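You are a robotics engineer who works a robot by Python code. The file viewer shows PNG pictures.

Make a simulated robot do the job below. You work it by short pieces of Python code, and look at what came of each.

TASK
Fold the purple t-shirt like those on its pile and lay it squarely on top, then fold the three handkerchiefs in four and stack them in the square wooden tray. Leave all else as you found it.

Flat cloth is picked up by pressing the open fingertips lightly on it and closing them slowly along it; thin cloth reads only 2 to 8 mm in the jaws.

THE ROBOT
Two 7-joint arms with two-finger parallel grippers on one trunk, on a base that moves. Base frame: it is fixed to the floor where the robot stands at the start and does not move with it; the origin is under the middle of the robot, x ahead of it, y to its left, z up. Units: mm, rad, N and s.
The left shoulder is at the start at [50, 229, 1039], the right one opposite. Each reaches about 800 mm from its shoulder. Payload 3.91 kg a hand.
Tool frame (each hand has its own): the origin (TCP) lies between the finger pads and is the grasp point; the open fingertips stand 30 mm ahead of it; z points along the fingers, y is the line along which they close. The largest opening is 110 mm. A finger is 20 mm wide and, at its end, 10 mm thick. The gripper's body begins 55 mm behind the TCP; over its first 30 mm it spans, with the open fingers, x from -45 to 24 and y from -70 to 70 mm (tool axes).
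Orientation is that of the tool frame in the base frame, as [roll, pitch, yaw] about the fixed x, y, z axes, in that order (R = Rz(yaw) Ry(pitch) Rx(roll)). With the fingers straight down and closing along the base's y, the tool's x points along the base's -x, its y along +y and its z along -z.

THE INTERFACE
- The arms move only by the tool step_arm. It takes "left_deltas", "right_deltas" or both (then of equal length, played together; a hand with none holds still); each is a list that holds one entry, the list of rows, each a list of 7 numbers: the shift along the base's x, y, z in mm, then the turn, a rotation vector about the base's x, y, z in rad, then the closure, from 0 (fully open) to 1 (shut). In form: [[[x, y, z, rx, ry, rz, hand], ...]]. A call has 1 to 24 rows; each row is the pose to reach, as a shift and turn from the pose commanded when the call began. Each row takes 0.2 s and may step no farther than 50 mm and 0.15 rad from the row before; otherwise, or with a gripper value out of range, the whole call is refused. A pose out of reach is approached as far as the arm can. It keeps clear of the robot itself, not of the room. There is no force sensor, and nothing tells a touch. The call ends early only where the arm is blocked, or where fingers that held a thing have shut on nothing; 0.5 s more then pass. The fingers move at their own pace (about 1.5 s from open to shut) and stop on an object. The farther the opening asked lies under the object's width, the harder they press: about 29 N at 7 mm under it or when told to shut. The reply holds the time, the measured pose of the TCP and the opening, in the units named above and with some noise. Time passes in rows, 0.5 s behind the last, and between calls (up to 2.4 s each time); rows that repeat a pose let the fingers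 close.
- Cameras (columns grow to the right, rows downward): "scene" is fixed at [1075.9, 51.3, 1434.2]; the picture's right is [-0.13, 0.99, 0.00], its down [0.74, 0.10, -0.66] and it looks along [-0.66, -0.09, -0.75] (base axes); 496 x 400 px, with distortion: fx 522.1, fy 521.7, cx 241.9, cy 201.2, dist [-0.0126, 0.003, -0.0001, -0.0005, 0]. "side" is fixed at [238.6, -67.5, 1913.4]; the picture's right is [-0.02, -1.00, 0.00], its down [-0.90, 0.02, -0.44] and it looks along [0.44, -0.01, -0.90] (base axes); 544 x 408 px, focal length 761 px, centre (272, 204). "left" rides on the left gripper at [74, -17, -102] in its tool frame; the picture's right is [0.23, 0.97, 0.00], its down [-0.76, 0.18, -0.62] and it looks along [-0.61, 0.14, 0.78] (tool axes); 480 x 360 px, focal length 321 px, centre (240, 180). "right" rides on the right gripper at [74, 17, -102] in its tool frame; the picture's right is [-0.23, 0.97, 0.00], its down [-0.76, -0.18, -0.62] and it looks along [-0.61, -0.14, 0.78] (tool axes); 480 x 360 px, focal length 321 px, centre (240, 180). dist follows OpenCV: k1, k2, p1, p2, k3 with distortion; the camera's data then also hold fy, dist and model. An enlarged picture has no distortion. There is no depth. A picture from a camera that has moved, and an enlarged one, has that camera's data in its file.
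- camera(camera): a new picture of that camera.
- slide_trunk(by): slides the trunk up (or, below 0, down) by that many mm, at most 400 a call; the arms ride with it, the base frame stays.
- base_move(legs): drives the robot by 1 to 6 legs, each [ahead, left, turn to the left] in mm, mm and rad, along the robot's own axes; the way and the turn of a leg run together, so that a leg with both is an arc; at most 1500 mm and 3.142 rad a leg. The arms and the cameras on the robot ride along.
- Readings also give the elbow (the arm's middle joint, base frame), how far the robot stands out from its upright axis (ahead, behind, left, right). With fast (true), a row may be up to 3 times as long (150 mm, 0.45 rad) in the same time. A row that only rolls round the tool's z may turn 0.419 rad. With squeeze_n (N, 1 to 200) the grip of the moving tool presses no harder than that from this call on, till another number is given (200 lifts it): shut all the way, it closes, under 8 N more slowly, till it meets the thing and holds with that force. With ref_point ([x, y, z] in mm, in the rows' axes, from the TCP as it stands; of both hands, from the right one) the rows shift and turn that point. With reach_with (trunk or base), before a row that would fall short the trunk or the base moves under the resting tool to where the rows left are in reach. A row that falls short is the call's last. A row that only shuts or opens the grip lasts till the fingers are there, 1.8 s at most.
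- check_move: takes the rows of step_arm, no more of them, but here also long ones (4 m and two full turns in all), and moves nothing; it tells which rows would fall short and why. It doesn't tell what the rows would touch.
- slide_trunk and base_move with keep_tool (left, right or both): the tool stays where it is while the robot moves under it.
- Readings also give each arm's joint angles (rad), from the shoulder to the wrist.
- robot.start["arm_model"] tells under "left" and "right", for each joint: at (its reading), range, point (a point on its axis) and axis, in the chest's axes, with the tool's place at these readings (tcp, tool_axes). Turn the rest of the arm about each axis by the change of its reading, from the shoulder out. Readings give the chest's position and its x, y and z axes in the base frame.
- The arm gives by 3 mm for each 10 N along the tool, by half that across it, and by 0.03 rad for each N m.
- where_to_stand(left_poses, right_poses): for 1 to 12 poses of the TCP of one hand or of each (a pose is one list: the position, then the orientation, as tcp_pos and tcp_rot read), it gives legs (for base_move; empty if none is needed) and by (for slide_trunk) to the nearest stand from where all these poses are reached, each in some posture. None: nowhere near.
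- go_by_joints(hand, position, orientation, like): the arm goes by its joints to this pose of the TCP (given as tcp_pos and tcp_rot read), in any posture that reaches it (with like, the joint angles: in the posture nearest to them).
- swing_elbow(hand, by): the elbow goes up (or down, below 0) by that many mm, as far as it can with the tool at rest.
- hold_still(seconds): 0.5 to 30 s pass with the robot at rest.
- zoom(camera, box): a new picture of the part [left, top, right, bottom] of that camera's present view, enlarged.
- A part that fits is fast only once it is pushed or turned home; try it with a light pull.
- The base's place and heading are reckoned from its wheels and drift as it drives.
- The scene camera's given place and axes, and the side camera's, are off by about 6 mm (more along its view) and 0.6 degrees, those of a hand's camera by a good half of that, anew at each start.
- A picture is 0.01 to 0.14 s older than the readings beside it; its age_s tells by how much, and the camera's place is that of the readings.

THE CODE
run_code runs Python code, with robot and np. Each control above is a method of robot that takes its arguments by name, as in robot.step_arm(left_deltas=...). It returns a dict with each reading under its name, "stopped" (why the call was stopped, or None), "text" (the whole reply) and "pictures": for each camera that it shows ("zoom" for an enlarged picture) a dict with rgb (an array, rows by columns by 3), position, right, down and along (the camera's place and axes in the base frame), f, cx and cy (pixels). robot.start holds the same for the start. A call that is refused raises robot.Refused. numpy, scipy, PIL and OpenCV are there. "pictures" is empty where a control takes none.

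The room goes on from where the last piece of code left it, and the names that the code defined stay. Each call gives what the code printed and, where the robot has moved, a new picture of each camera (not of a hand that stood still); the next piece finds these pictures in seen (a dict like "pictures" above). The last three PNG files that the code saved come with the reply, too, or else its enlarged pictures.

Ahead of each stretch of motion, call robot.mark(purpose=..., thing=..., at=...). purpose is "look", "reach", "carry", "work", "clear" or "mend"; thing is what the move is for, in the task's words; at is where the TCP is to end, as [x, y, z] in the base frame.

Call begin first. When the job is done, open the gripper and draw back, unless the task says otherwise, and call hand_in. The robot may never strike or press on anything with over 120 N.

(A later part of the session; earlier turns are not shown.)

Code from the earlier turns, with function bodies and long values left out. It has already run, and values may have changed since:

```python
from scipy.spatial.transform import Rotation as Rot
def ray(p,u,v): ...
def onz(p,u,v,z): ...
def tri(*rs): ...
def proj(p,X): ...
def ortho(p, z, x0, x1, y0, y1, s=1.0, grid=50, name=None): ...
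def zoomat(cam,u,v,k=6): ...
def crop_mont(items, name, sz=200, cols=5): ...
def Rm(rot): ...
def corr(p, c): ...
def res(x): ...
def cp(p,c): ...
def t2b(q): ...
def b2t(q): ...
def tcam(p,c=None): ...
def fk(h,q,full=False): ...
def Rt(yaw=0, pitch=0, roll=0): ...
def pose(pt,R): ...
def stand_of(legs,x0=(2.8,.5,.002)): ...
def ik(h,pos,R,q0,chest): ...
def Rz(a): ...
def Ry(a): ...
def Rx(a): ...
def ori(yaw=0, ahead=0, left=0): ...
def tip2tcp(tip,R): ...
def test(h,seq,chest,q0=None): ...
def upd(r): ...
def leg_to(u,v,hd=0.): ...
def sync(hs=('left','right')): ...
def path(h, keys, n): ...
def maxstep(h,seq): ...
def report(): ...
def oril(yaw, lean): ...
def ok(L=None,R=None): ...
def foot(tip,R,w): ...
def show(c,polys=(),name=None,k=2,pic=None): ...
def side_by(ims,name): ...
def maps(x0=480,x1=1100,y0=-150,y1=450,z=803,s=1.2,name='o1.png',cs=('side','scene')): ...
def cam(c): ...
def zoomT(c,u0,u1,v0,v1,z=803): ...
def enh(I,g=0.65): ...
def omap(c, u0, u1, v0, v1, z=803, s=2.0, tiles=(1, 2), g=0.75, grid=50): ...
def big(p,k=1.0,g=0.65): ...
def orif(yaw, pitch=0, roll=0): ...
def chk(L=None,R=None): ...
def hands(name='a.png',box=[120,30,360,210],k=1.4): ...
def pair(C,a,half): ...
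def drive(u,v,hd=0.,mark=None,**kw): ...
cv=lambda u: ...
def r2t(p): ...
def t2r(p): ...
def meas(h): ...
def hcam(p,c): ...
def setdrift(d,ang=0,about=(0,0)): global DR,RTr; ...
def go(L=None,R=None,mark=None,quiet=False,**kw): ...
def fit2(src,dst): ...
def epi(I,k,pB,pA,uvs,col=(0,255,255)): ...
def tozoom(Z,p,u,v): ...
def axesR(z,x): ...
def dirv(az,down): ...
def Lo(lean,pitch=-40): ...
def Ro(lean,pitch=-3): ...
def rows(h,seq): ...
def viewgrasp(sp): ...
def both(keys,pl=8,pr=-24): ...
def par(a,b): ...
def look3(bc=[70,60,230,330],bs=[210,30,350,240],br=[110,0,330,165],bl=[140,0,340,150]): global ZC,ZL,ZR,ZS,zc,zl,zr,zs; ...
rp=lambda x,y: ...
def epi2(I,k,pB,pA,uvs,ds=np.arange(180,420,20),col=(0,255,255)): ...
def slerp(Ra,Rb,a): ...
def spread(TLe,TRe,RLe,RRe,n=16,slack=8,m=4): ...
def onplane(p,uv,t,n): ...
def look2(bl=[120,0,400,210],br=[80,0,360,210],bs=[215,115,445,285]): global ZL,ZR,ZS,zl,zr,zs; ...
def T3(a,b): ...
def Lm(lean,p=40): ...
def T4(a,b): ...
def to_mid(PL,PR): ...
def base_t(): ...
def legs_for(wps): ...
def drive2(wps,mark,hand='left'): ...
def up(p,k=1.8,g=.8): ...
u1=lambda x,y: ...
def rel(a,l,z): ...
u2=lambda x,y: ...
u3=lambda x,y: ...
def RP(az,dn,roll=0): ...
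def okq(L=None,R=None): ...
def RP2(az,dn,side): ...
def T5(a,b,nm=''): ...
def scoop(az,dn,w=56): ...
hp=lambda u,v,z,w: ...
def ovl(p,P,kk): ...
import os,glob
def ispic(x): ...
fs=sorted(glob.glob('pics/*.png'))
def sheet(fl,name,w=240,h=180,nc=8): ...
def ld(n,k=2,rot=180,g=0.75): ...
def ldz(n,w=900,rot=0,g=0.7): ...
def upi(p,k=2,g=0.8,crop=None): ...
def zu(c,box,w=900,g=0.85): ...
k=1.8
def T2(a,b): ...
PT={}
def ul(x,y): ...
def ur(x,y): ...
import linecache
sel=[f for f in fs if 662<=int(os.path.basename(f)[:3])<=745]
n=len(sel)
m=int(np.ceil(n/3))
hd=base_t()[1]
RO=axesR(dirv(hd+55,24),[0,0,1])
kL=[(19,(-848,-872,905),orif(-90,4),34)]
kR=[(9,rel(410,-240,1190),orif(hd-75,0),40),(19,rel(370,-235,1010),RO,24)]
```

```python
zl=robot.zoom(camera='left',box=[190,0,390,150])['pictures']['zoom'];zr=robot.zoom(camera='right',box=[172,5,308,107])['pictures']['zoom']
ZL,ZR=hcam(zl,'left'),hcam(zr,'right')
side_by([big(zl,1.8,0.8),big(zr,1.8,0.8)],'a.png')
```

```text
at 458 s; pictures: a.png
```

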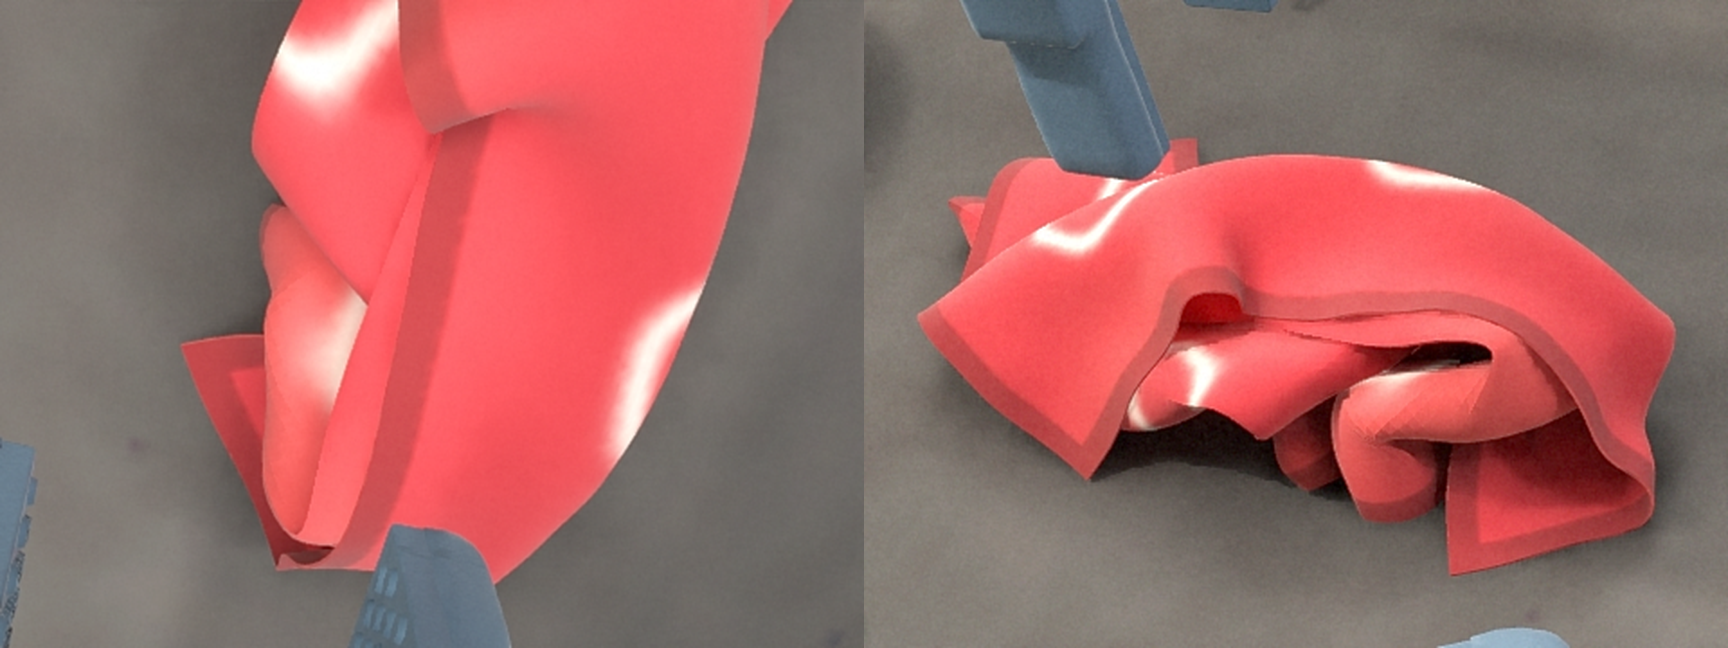

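```python
print('B',T2((181,343),(1452,575)));print('D',T2((432,132),(1243,298)))
B=T2((181,343),(1452,575))[0];dB=B-PT['B'];print('shift',dB)
def epi(a,src,dst,zs,off=0):
    return [(z,proj(dst,onz(src,(a[0]-off)/k,a[1]/k,z))[0].__mul__(k).round().tolist(),onz(src,(a[0]-off)/k,a[1]/k,z).round().tolist()) for z in zs]
for a in((264,450),(264,330),(262,240),(278,568),(252,140)):
    print(a,[(z,[p[0]+864,p[1]],X) for z,p,X in epi(a,ZL,ZR,(785,795,805,815))])
print('A',onz(ZR,(1089-864)/k,480/k,779.5),PT['A']+dB,'F',PT['F']+dB,'C',PT['C']+dB)
print('B edges',onz(ZL,262/k,335/k,781)-B,onz(ZR,(1450-864)/k,445/k,781)-B,onz(ZR,(1630-864)/k,527/k,783)-B)
# table height from a stain seen by both
print(tri(ray(ZL,135/k,444/k),ray(ZR,(1533-864)/k,612/k)))
```

```text
B (array([-845.7, -908.8,  778.6]), [0.2, 0.2])
D (array([-821. , -850.4,  820.9]), [0.0, 0.0])
shift [-0.6  3.9 -6.5]
(264, 450) [(785, [1545.0, 507.0], [-826.0, -923.0, 785.0]), (795, [1515.0, 474.0], [-828.0, -918.0, 795.0]), (805, [1484.0, 440.0], [-829.0, -913.0, 805.0]), (815, [1452.0, 405.0], [-831.0, -907.0, 815.0])]
(264, 330) [(785, [1440.0, 502.0], [-832.0, -900.0, 785.0]), (795, [1413.0, 469.0], [-833.0, -895.0, 795.0]), (805, [1385.0, 436.0], [-835.0, -891.0, 805.0]), (815, [1356.0, 402.0], [-836.0, -887.0, 815.0])]
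(262, 240) [(785, [1370.0, 499.0], [-837.0, -884.0, 785.0]), (795, [1345.0, 467.0], [-838.0, -880.0, 795.0]), (805, [1320.0, 435.0], [-839.0, -877.0, 805.0]), (815, [1293.0, 401.0], [-840.0, -873.0, 815.0])]
(278, 568) [(785, [1670.0, 503.0], [-816.0, -949.0, 785.0]), (795, [1636.0, 470.0], [-818.0, -943.0, 795.0]), (805, [1601.0, 435.0], [-820.0, -936.0, 805.0]), (815, [1565.0, 400.0], [-822.0, -930.0, 815.0])]
(252, 140) [(785, [1300.0, 501.0], [-842.0, -868.0, 785.0]), (795, [1277.0, 470.0], [-843.0, -865.0, 795.0]), (805, [1253.0, 437.0], [-844.0, -862.0, 805.0]), (815, [1229.0, 403.0], [-845.0, -859.0, 815.0])]
A [-848.8 -810.4  779.5] [-845.1 -810.6  775.2] F [-817.1 -747.   786.4] C [-729.4 -773.4  776.2]
B edges [14.   6.2  2.4] [32.8 17.1  2.4] [ 22.  -34.    4.4]
(array([-849.9, -931.3,  779.5]), [0.4, 0.4])
at 458 s; pictures: none, as the robot has not moved
```

```python
kL=[(8,(-730,-762,862),orif(-86,4),32)]
if ok(kL):
    go(kL,mark=('reach','red handkerchief corner','left'))
    zl=robot.zoom(camera='left',box=[130,0,350,165])['pictures']['zoom'];zr=robot.zoom(camera='right',box=[172,0,308,102])['pictures']['zoom']
    ZL,ZR=hcam(zl,'left'),hcam(zr,'right');side_by([big(zl,1.8,0.8),big(zr,1.8,0.8)],'a.png')
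```

```text
left tip [-729.1 -762.6  861.1] err [ 0.9 -0.6 -0.9] rot err 0.4 w 32.2 q [1.688, 0.382, -1.943, 1.223, 1.813, -1.237, -0.38]
right tip [-1037.9 -1032.   1010.1] err [ 0.7 -1.2  0.1] rot err 0.2 w 23.9 q [2.19, 1.932, -2.189, 2.37, -1.056, 0.709, -0.749]
elbows [-871.4 -493.2 1154.9] [-1499.9 -1174.   1063.9]
at 460 s; pictures: scene, left, side, a.png
```

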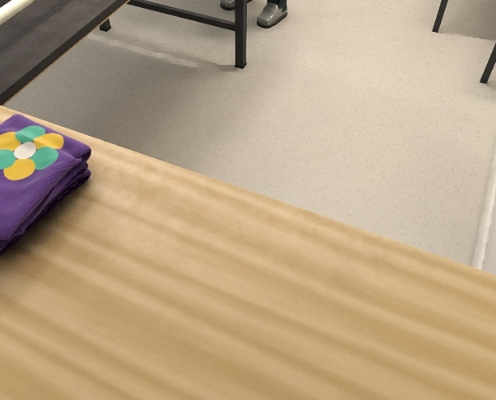

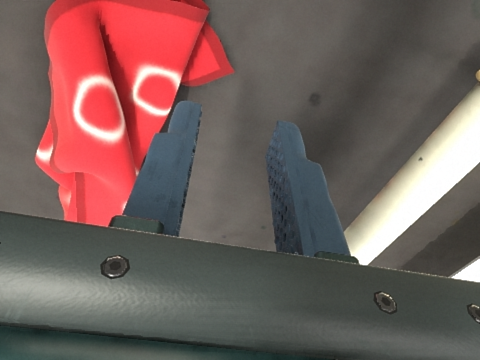

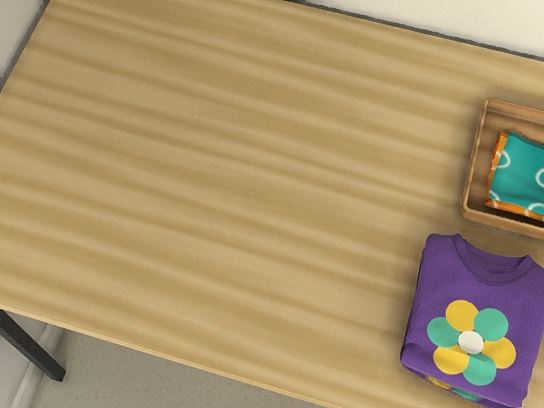

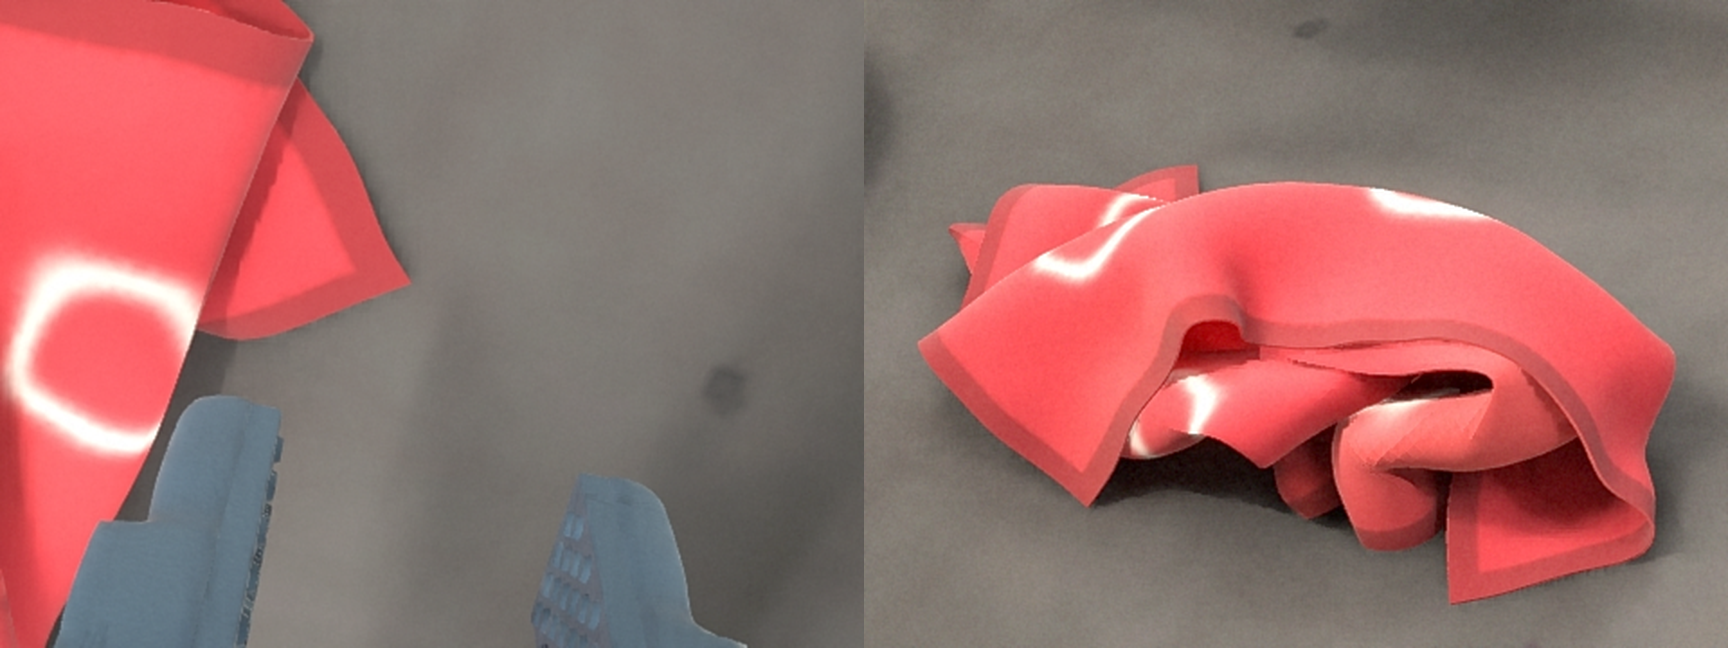

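```python
print('C',T2((410,282),(1197,165)),'stain',T2((724,386),(1310,29)))
Cc=T2((410,282),(1197,165))[0]
zt=778.5
C=onz(ZL,410/k,282/k,zt);e1=onz(ZL,345/k,140/k,zt+1)-C;e2=onz(ZL,250/k,338/k,zt)-C
o1=onz(ZL,292/k,85/k,788);o2=onz(ZL,200/k,310/k,797)
print(C,e1,e2,np.degrees(np.arctan2(e1[1],e1[0])),np.degrees(np.arctan2(e2[1],e2[0])),o1-C,o2-C)
az=164;dg=dirv(az,0);W=30;c=C+dg*(19-W/2);RK=orif(az+90-360,0)
I=show('left',foot(c,RK,W),k=1.8,pic=zl);I.save('a.png');print(c,az+90-360)
```

```text
C (array([-730.8, -771.9,  776.8]), [1.8, 1.8]) stain (array([-672. , -774.1,  775.6]), [2.3, 2.3])
[-729.6 -772.3  778.5] [-16.1  19.4   1. ] [-23.8 -17.8   0. ] 129.6331543009844 -143.11395569738914 [-25.4  27.5   9.5] [-31.8  -5.9  18.5]
[-733.4 -771.2  778.5] -106
at 460 s; pictures: a.png
```

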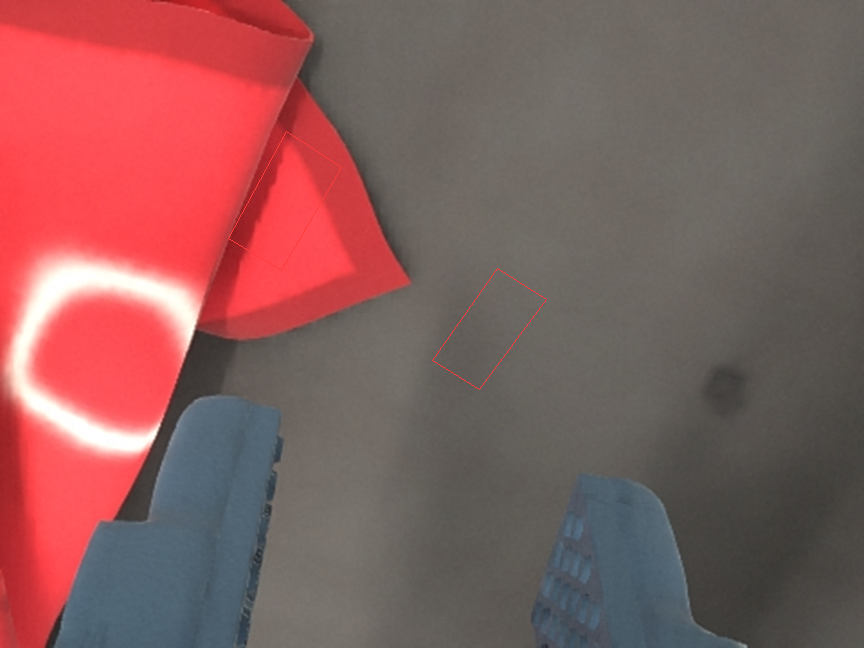

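```python
az=171;dg=dirv(az,0);W=28;c=C+dg*(18.5-W/2);RK=orif(az+90-360,4)
kL=[(4,(c[0]+2,c[1],800),RK,W),(7,(c[0],c[1],777.5),None,None)]
if ok(kL):
    go(kL,mark=('reach','red handkerchief corner','left'))
    big(robot.zoom(camera='left',box=[110,20,370,215])['pictures']['zoom'],2,.8).save('a.png')
```

```text
left tip [-732.1 -773.   782.4] err [ 1.9 -1.3  4.9] rot err 0.3 w 29.1 q [1.529, 0.305, -1.965, 1.094, 1.772, -1.136, -0.642]
right tip [-1038.4 -1031.9  1010. ] err [ 0.2 -1.1 -0. ] rot err 0.2 w 23.9 q [2.19, 1.932, -2.194, 2.368, -1.056, 0.707, -0.754]
elbows [-872.1 -516.4 1109.1] [-1499.9 -1174.1  1065.1]
at 462 s; pictures: scene, left, side, a.png
```

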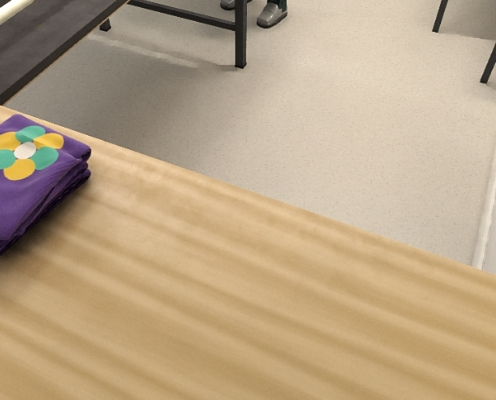

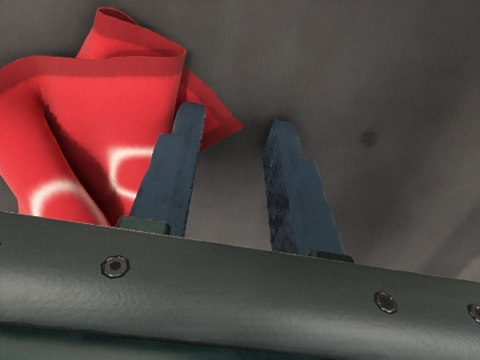

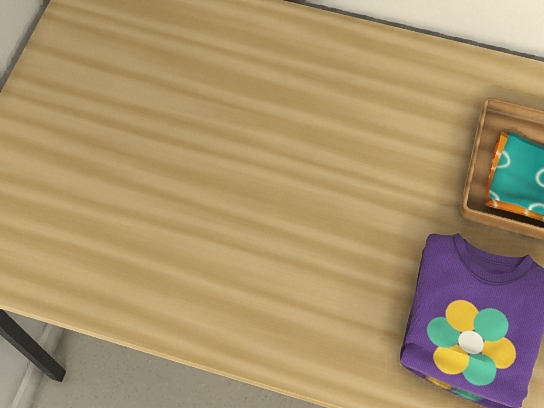

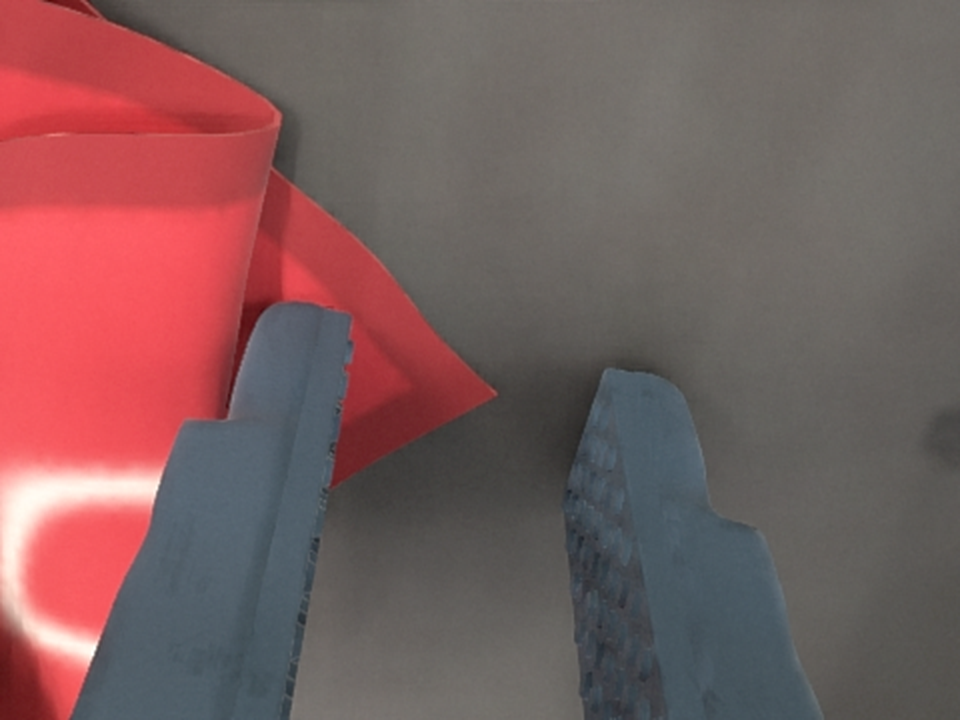

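```python
kL=[(1,(c[0],c[1],780.3),None,W),(5,None,None,6),(7,(c[0],c[1],783),None,0),(8,None,None,0)]
if ok(kL): go(kL,mark=('work','red handkerchief: pinch the corner','left'))
big(robot.zoom(camera='left',box=[140,40,330,182])['pictures']['zoom'],2,.8).save('a.png')
```

```text
left tip [-732.8 -773.1  782.7] err [ 1.2 -1.5 -0.3] rot err 0.2 w 0.0 q [1.531, 0.305, -1.963, 1.096, 1.772, -1.141, -0.635]
right tip [-1037.9 -1032.   1010. ] err [ 0.7 -1.2 -0. ] rot err 0.2 w 23.9 q [2.19, 1.932, -2.192, 2.368, -1.056, 0.707, -0.752]
elbows [-872.1 -516.4 1109.1] [-1499.9 -1174.1  1065.1]
at 464 s; pictures: scene, left, side, a.png
```

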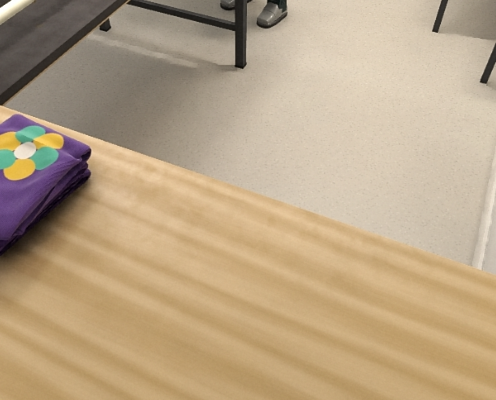

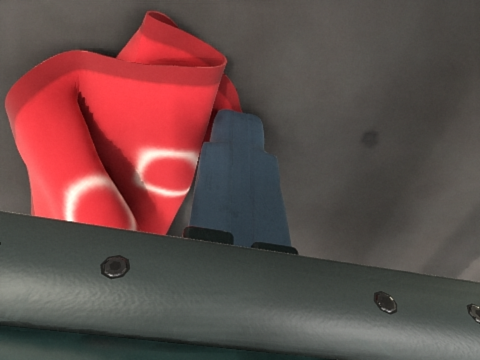

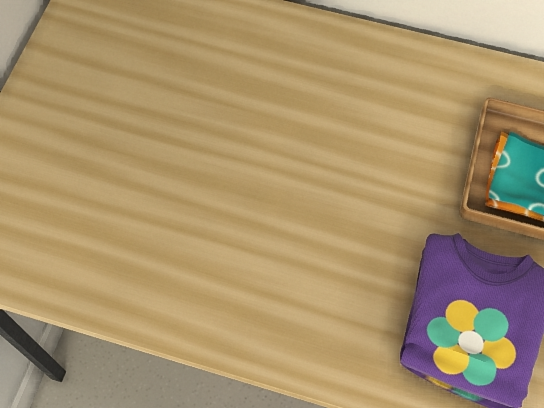

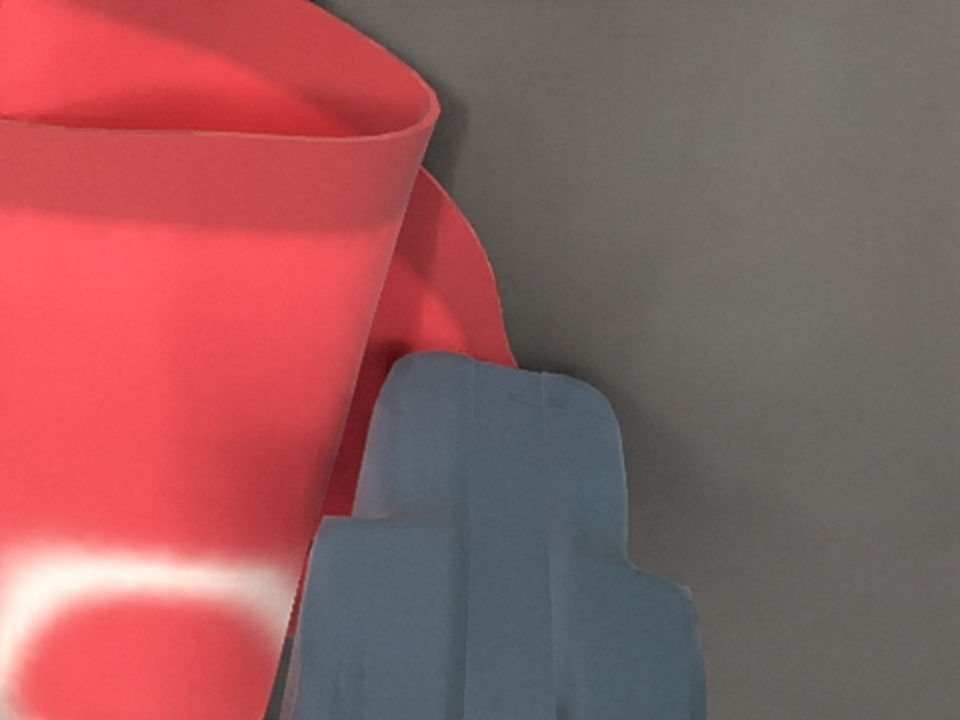

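```python
kL=[(2,(c[0]+3,c[1],800),None,0),(6,(c[0]+12,c[1]+2,815),None,36)]
if ok(kL): go(kL,mark=('mend','red handkerchief corner','left'))
zl=robot.zoom(camera='left',box=[110,20,370,215])['pictures']['zoom'];zr=robot.zoom(camera='right',box=[172,0,308,102])['pictures']['zoom']
ZL,ZR=hcam(zl,'left'),hcam(zr,'right');side_by([big(zl,1.8,0.8),big(zr,1.8,0.8)],'a.png')
```

```text
left tip [-721.3 -770.4  814.9] err [ 0.8 -0.8 -0.1] rot err 0.2 w 35.6 q [1.574, 0.319, -1.929, 1.086, 1.789, -1.204, -0.661]
right tip [-1037.8 -1032.   1010. ] err [ 0.8 -1.2 -0. ] rot err 0.2 w 23.9 q [2.19, 1.932, -2.192, 2.368, -1.056, 0.707, -0.752]
elbows [-871.2 -512.  1123. ] [-1499.9 -1174.1  1065.1]
at 466 s; pictures: scene, left, side, a.png
```

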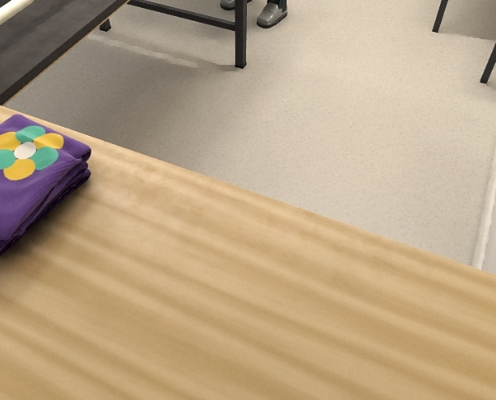

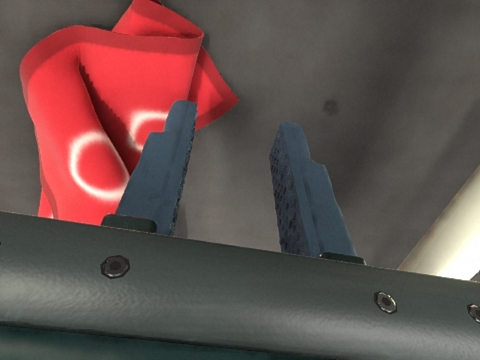

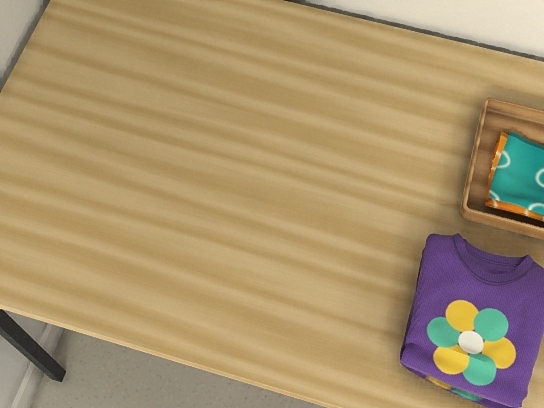

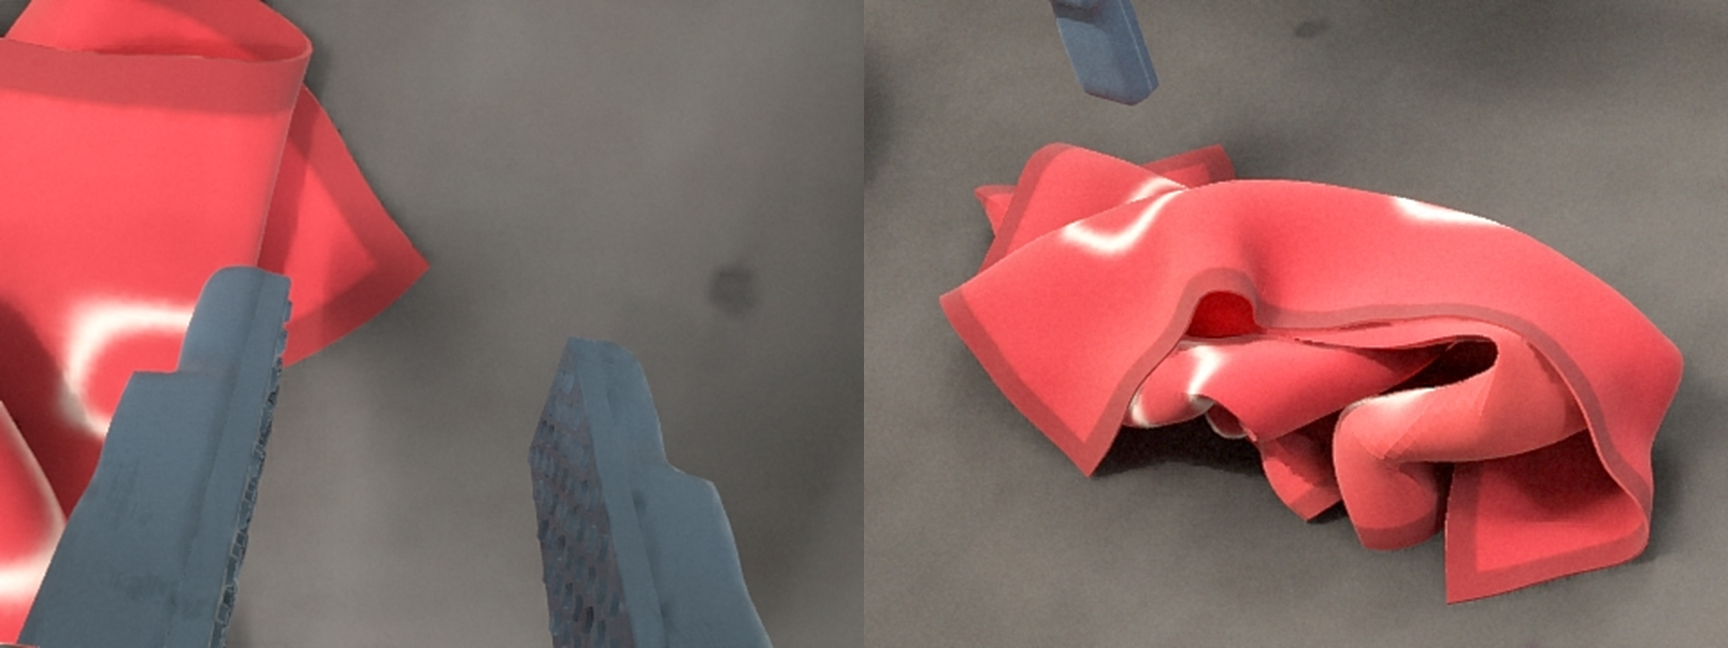

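```python
print(T2((430,267),(1222,144)))
C=onz(ZL,430/k,267/k,779);e1=onz(ZL,340/k,140/k,781)-C;e2=onz(ZL,320/k,352/k,779.5)-C
a1,a2=np.degrees(np.arctan2(e1[1],e1[0])),np.degrees(np.arctan2(e2[1],e2[0]))%360;print(C,a1,a2,onz(ZL,262/k,240/k,792)-C)
az=(a1+a2)/2;dg=dirv(az,0);W=34;RK=orif(az+90-360,10)
c0=C+dg*(14-W/2);c=C+dg*(31-W/2)
kL=[(3,(c0[0],c0[1],791),RK,W),(6,(c[0],c[1],788),None,None)]
if ok(kL): go(kL,mark=('mend','red handkerchief corner','left'))
big(robot.zoom(camera='left',box=[110,20,370,215])['pictures']['zoom'],2,.8).save('a.png')
```

```text
(array([-721.9, -774.7,  776.8]), [1.9, 1.9])
[-720.4 -774.8  779. ] 125.52900886547727 224.34300153368366 [-25.3   9.5  13. ]
left tip [-733.3 -774.4  788. ] err [ 1.1 -0.9  0. ] rot err 0.2 w 35.6 q [1.511, 0.389, -1.904, 1.176, 1.758, -1.073, -0.578]
right tip [-1037.8 -1032.   1010. ] err [ 0.8 -1.2 -0. ] rot err 0.2 w 23.9 q [2.19, 1.932, -2.192, 2.368, -1.056, 0.707, -0.752]
elbows [-871.2 -491.  1106. ] [-1499.9 -1174.1  1065.1]
at 468 s; pictures: scene, left, side, a.png
```

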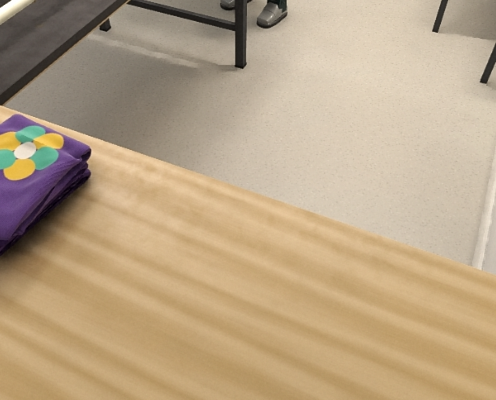

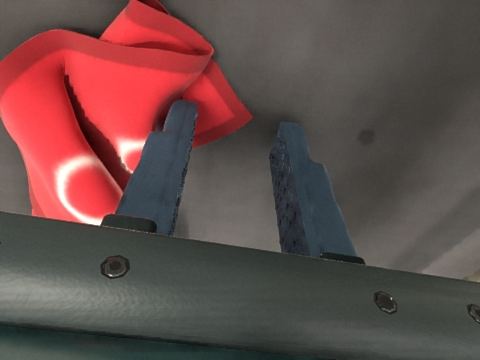

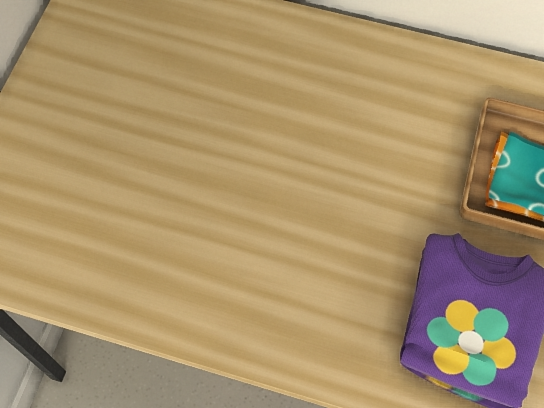

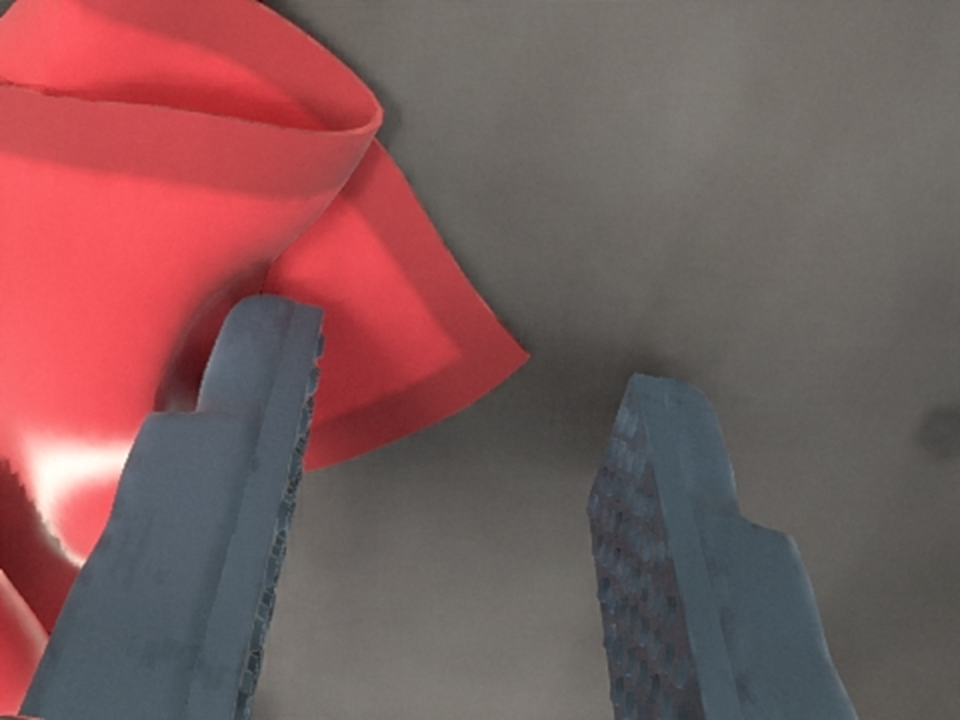

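```python
zl=robot.zoom(camera='left',box=[110,20,370,215])['pictures']['zoom'];ZL=hcam(zl,'left')
C2=onz(ZL,530/2,356/2,779);t,R_=meas('left');print(C2,(C2-t)@R_,R_.round(2))
e1=onz(ZL,420/2,200/2,781)-C2;e2=onz(ZL,400/2,440/2,779.5)-C2;print(np.degrees(np.arctan2(e1[1],e1[0])),np.degrees(np.arctan2(e2[1],e2[0]))%360)
zr=robot.zoom(camera='right',box=[180,0,260,60])['pictures']['zoom'];big(zr,2,.8).save('a.png')
```

```text
[-726.3 -772.3  779. ] [4.3 6.7 8.5] [[ 0.1  1.  -0. ]
 [ 1.  -0.1 -0.2]
 [-0.2  0.  -1. ]]
127.72810329214155 227.26784623076318
at 468 s; pictures: a.png
```

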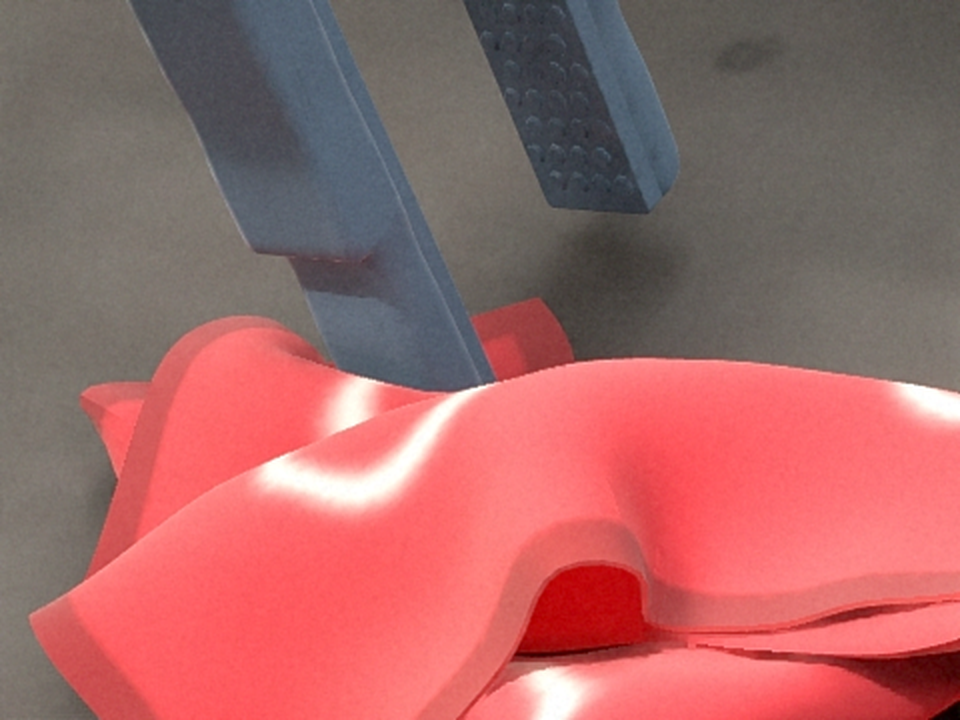

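```python
az=176;dg=dirv(az,0);RK=orif(az+90-360,10,-1.5);print(RK[:,1].round(3))
W=35.6;ca=C2+dg*(15-W/2)+[-1,0.5,0];cb=C2+dg*(35-W/2)+[-1,0.5,0]
kL=[(2,(ca[0],ca[1],786),RK,34),(6,(cb[0],cb[1],785.6),None,None)]
if ok(kL): go(kL,mark=('mend','red handkerchief corner','left'))
zl=robot.zoom(camera='left',box=[110,20,370,215])['pictures']['zoom'];ZL=hcam(zl,'left');big(zl,2,.8).save('a.png')
```

```text
[ 1.  -0.1 -0. ]
left tip [-744.  -771.3  785. ] err [ 0.5 -0.7 -0.6] rot err 0.2 w 35.6 q [1.524, 0.4, -1.93, 1.21, 1.785, -1.066, -0.552]
right tip [-1037.8 -1032.1  1009.9] err [ 0.8 -1.3 -0.1] rot err 0.2 w 23.9 q [2.19, 1.93, -2.189, 2.37, -1.056, 0.709, -0.749]
elbows [-871.3 -487.8 1108.1] [-1499.8 -1173.8  1063.9]
at 469 s; pictures: scene, left, side, a.png
```

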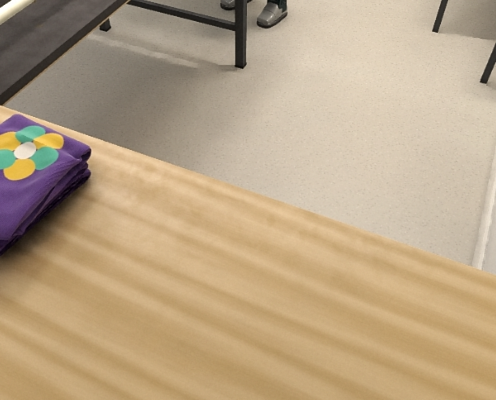

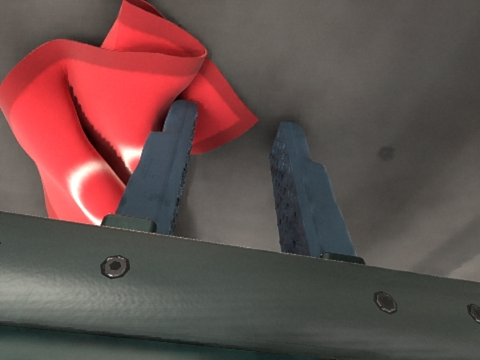

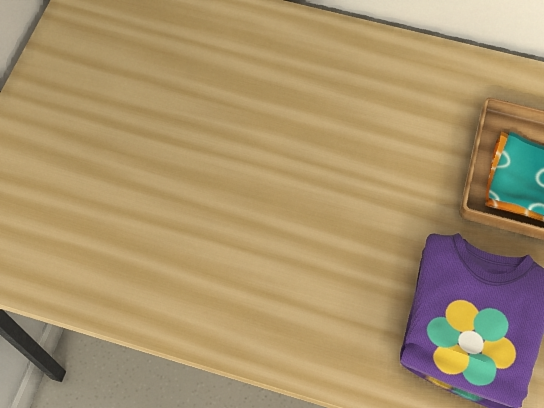

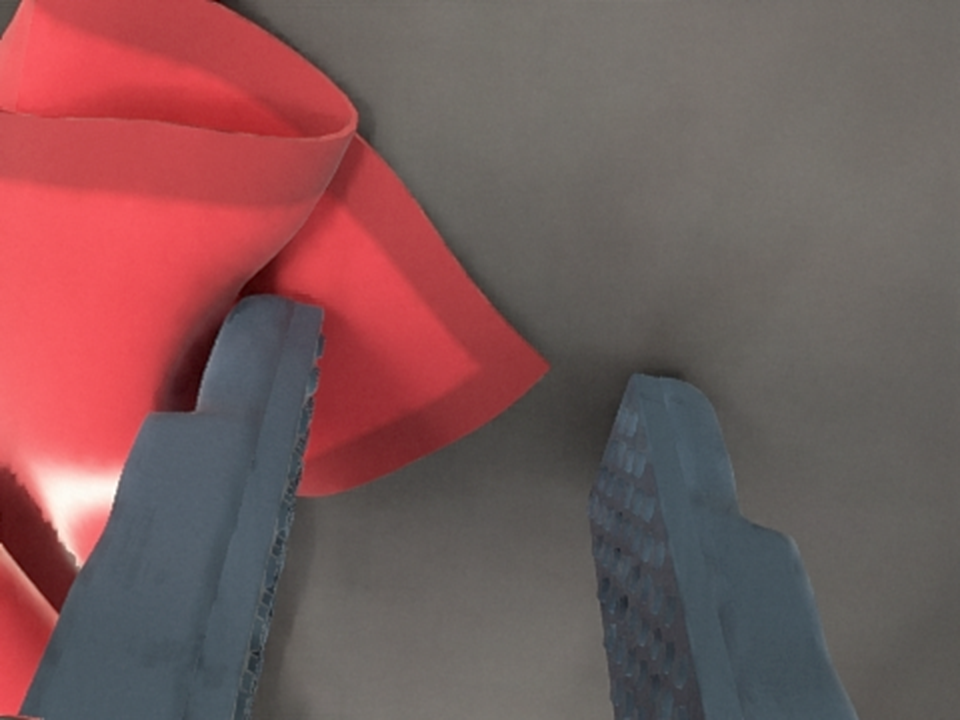

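```python
C3=onz(ZL,550/2,370/2,779.5);t,R_=meas('left');print((C3-t)@R_)
cc=cb+[-1.5,3,0]
kL=[(2,(cc[0],cc[1],781),None,34),(3,None,None,34),(8,None,None,6),(10,(cc[0],cc[1],783.5),None,0),(11,None,None,0)]
if ok(kL): go(kL,mark=('work','red handkerchief: pinch the corner','left'))
big(robot.zoom(camera='left',box=[140,40,330,182])['pictures']['zoom'],2,.8).save('a.png')
```

```text
[5.  9.1 4.4]
left tip [-745.1 -769.4  783.7] err [ 0.9 -1.8  0.2] rot err 0.1 w 1.8 q [1.52, 0.41, -1.927, 1.218, 1.78, -1.063, -0.55]
right tip [-1037.9 -1032.   1010.1] err [ 0.7 -1.2  0.1] rot err 0.2 w 23.9 q [2.19, 1.93, -2.189, 2.37, -1.056, 0.709, -0.749]
elbows [-871.3 -484.6 1106.9] [-1499.8 -1173.8  1063.9]
at 473 s; pictures: scene, left, side, a.png
```

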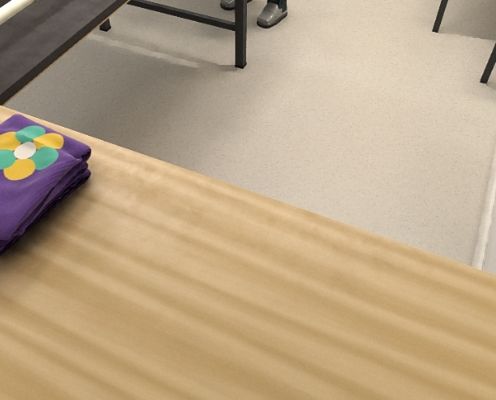

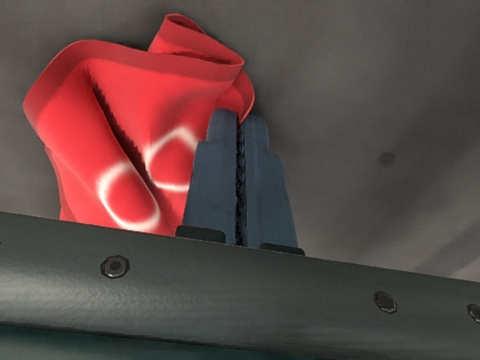

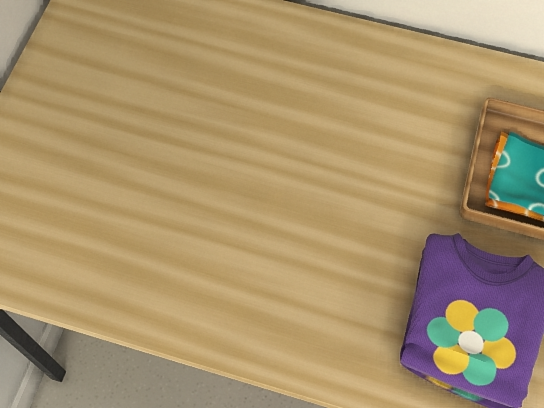

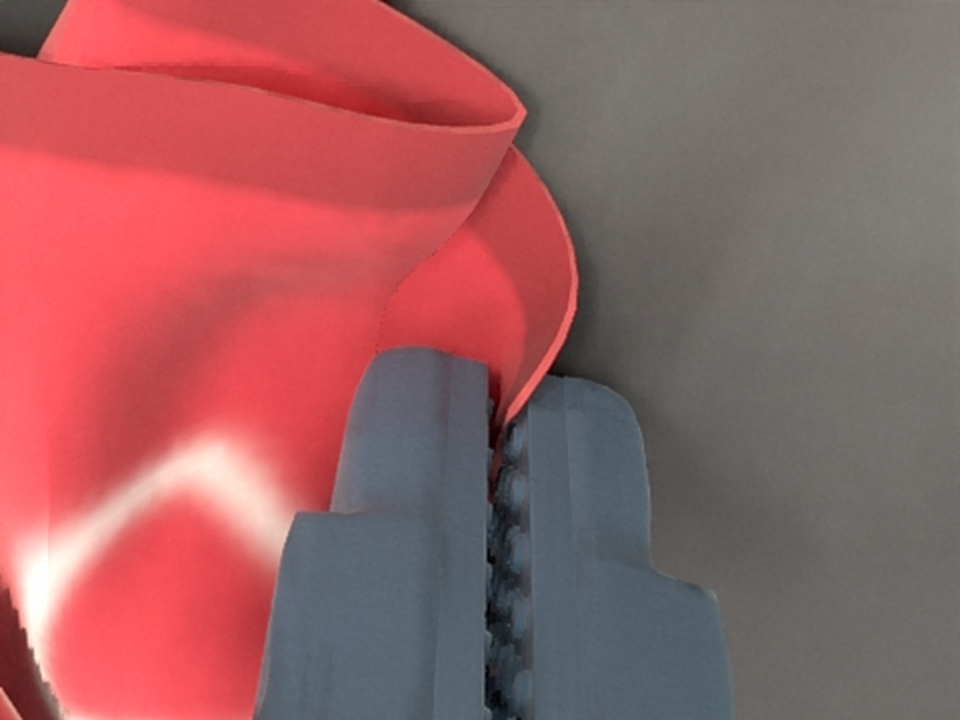

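```python
hd=base_t()[1]
kL=[(5,(-765,-785,900),None,None),(11,(-810,-790,1090),orif(-85,18),None),(18,rel(440,130,1225),orif(hd-50,25),None)]
if ok(kL): go(kL,mark=('carry','red handkerchief','left'))
```

```text
left tip [-848.6 -712.5 1224.8] err [ 0.3 -1.3 -0.2] rot err 0.2 w 1.8 q [2.335, 0.74, -1.614, 1.646, 2.142, -1.546, 0.138]
right tip [-1037.7 -1032.3  1009.9] err [ 0.9 -1.5 -0.1] rot err 0.2 w 23.9 q [2.192, 1.93, -2.189, 2.37, -1.056, 0.71, -0.747]
elbows [-950.8 -363.6 1294.9] [-1499.8 -1173.8  1063.9]
at 477 s; pictures: scene, left, side
```

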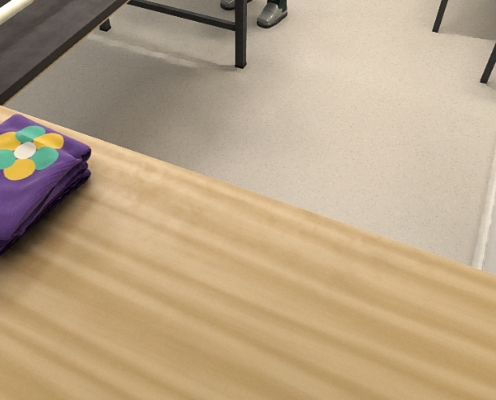

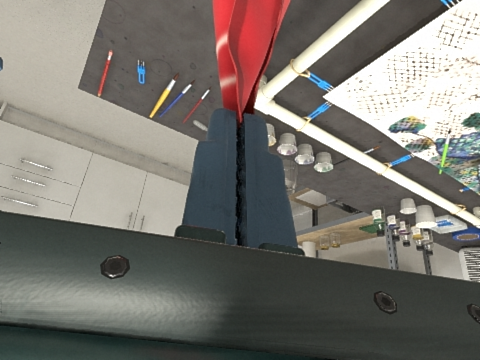

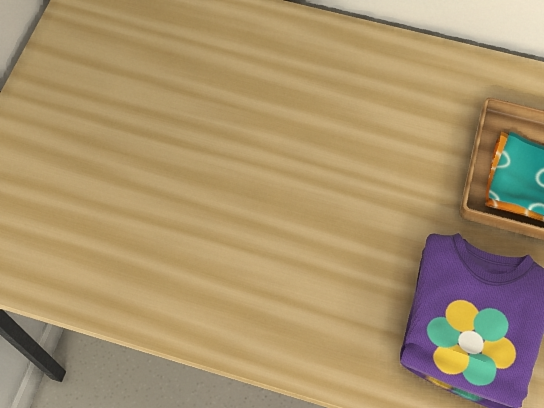

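```python
zc=robot.zoom(camera='scene',box=[0,0,300,150])['pictures']['zoom'];ZC=hcam(zc,'scene');big(zc,3,.8).save('a.png')
pr_=cam('right');FR=hcam(pr_,'right');big(pr_,2,.8).save('b.png');print(zc['rgb'].shape)
```

```text
(394, 496, 3)
at 480 s; pictures: a.png, b.png
```

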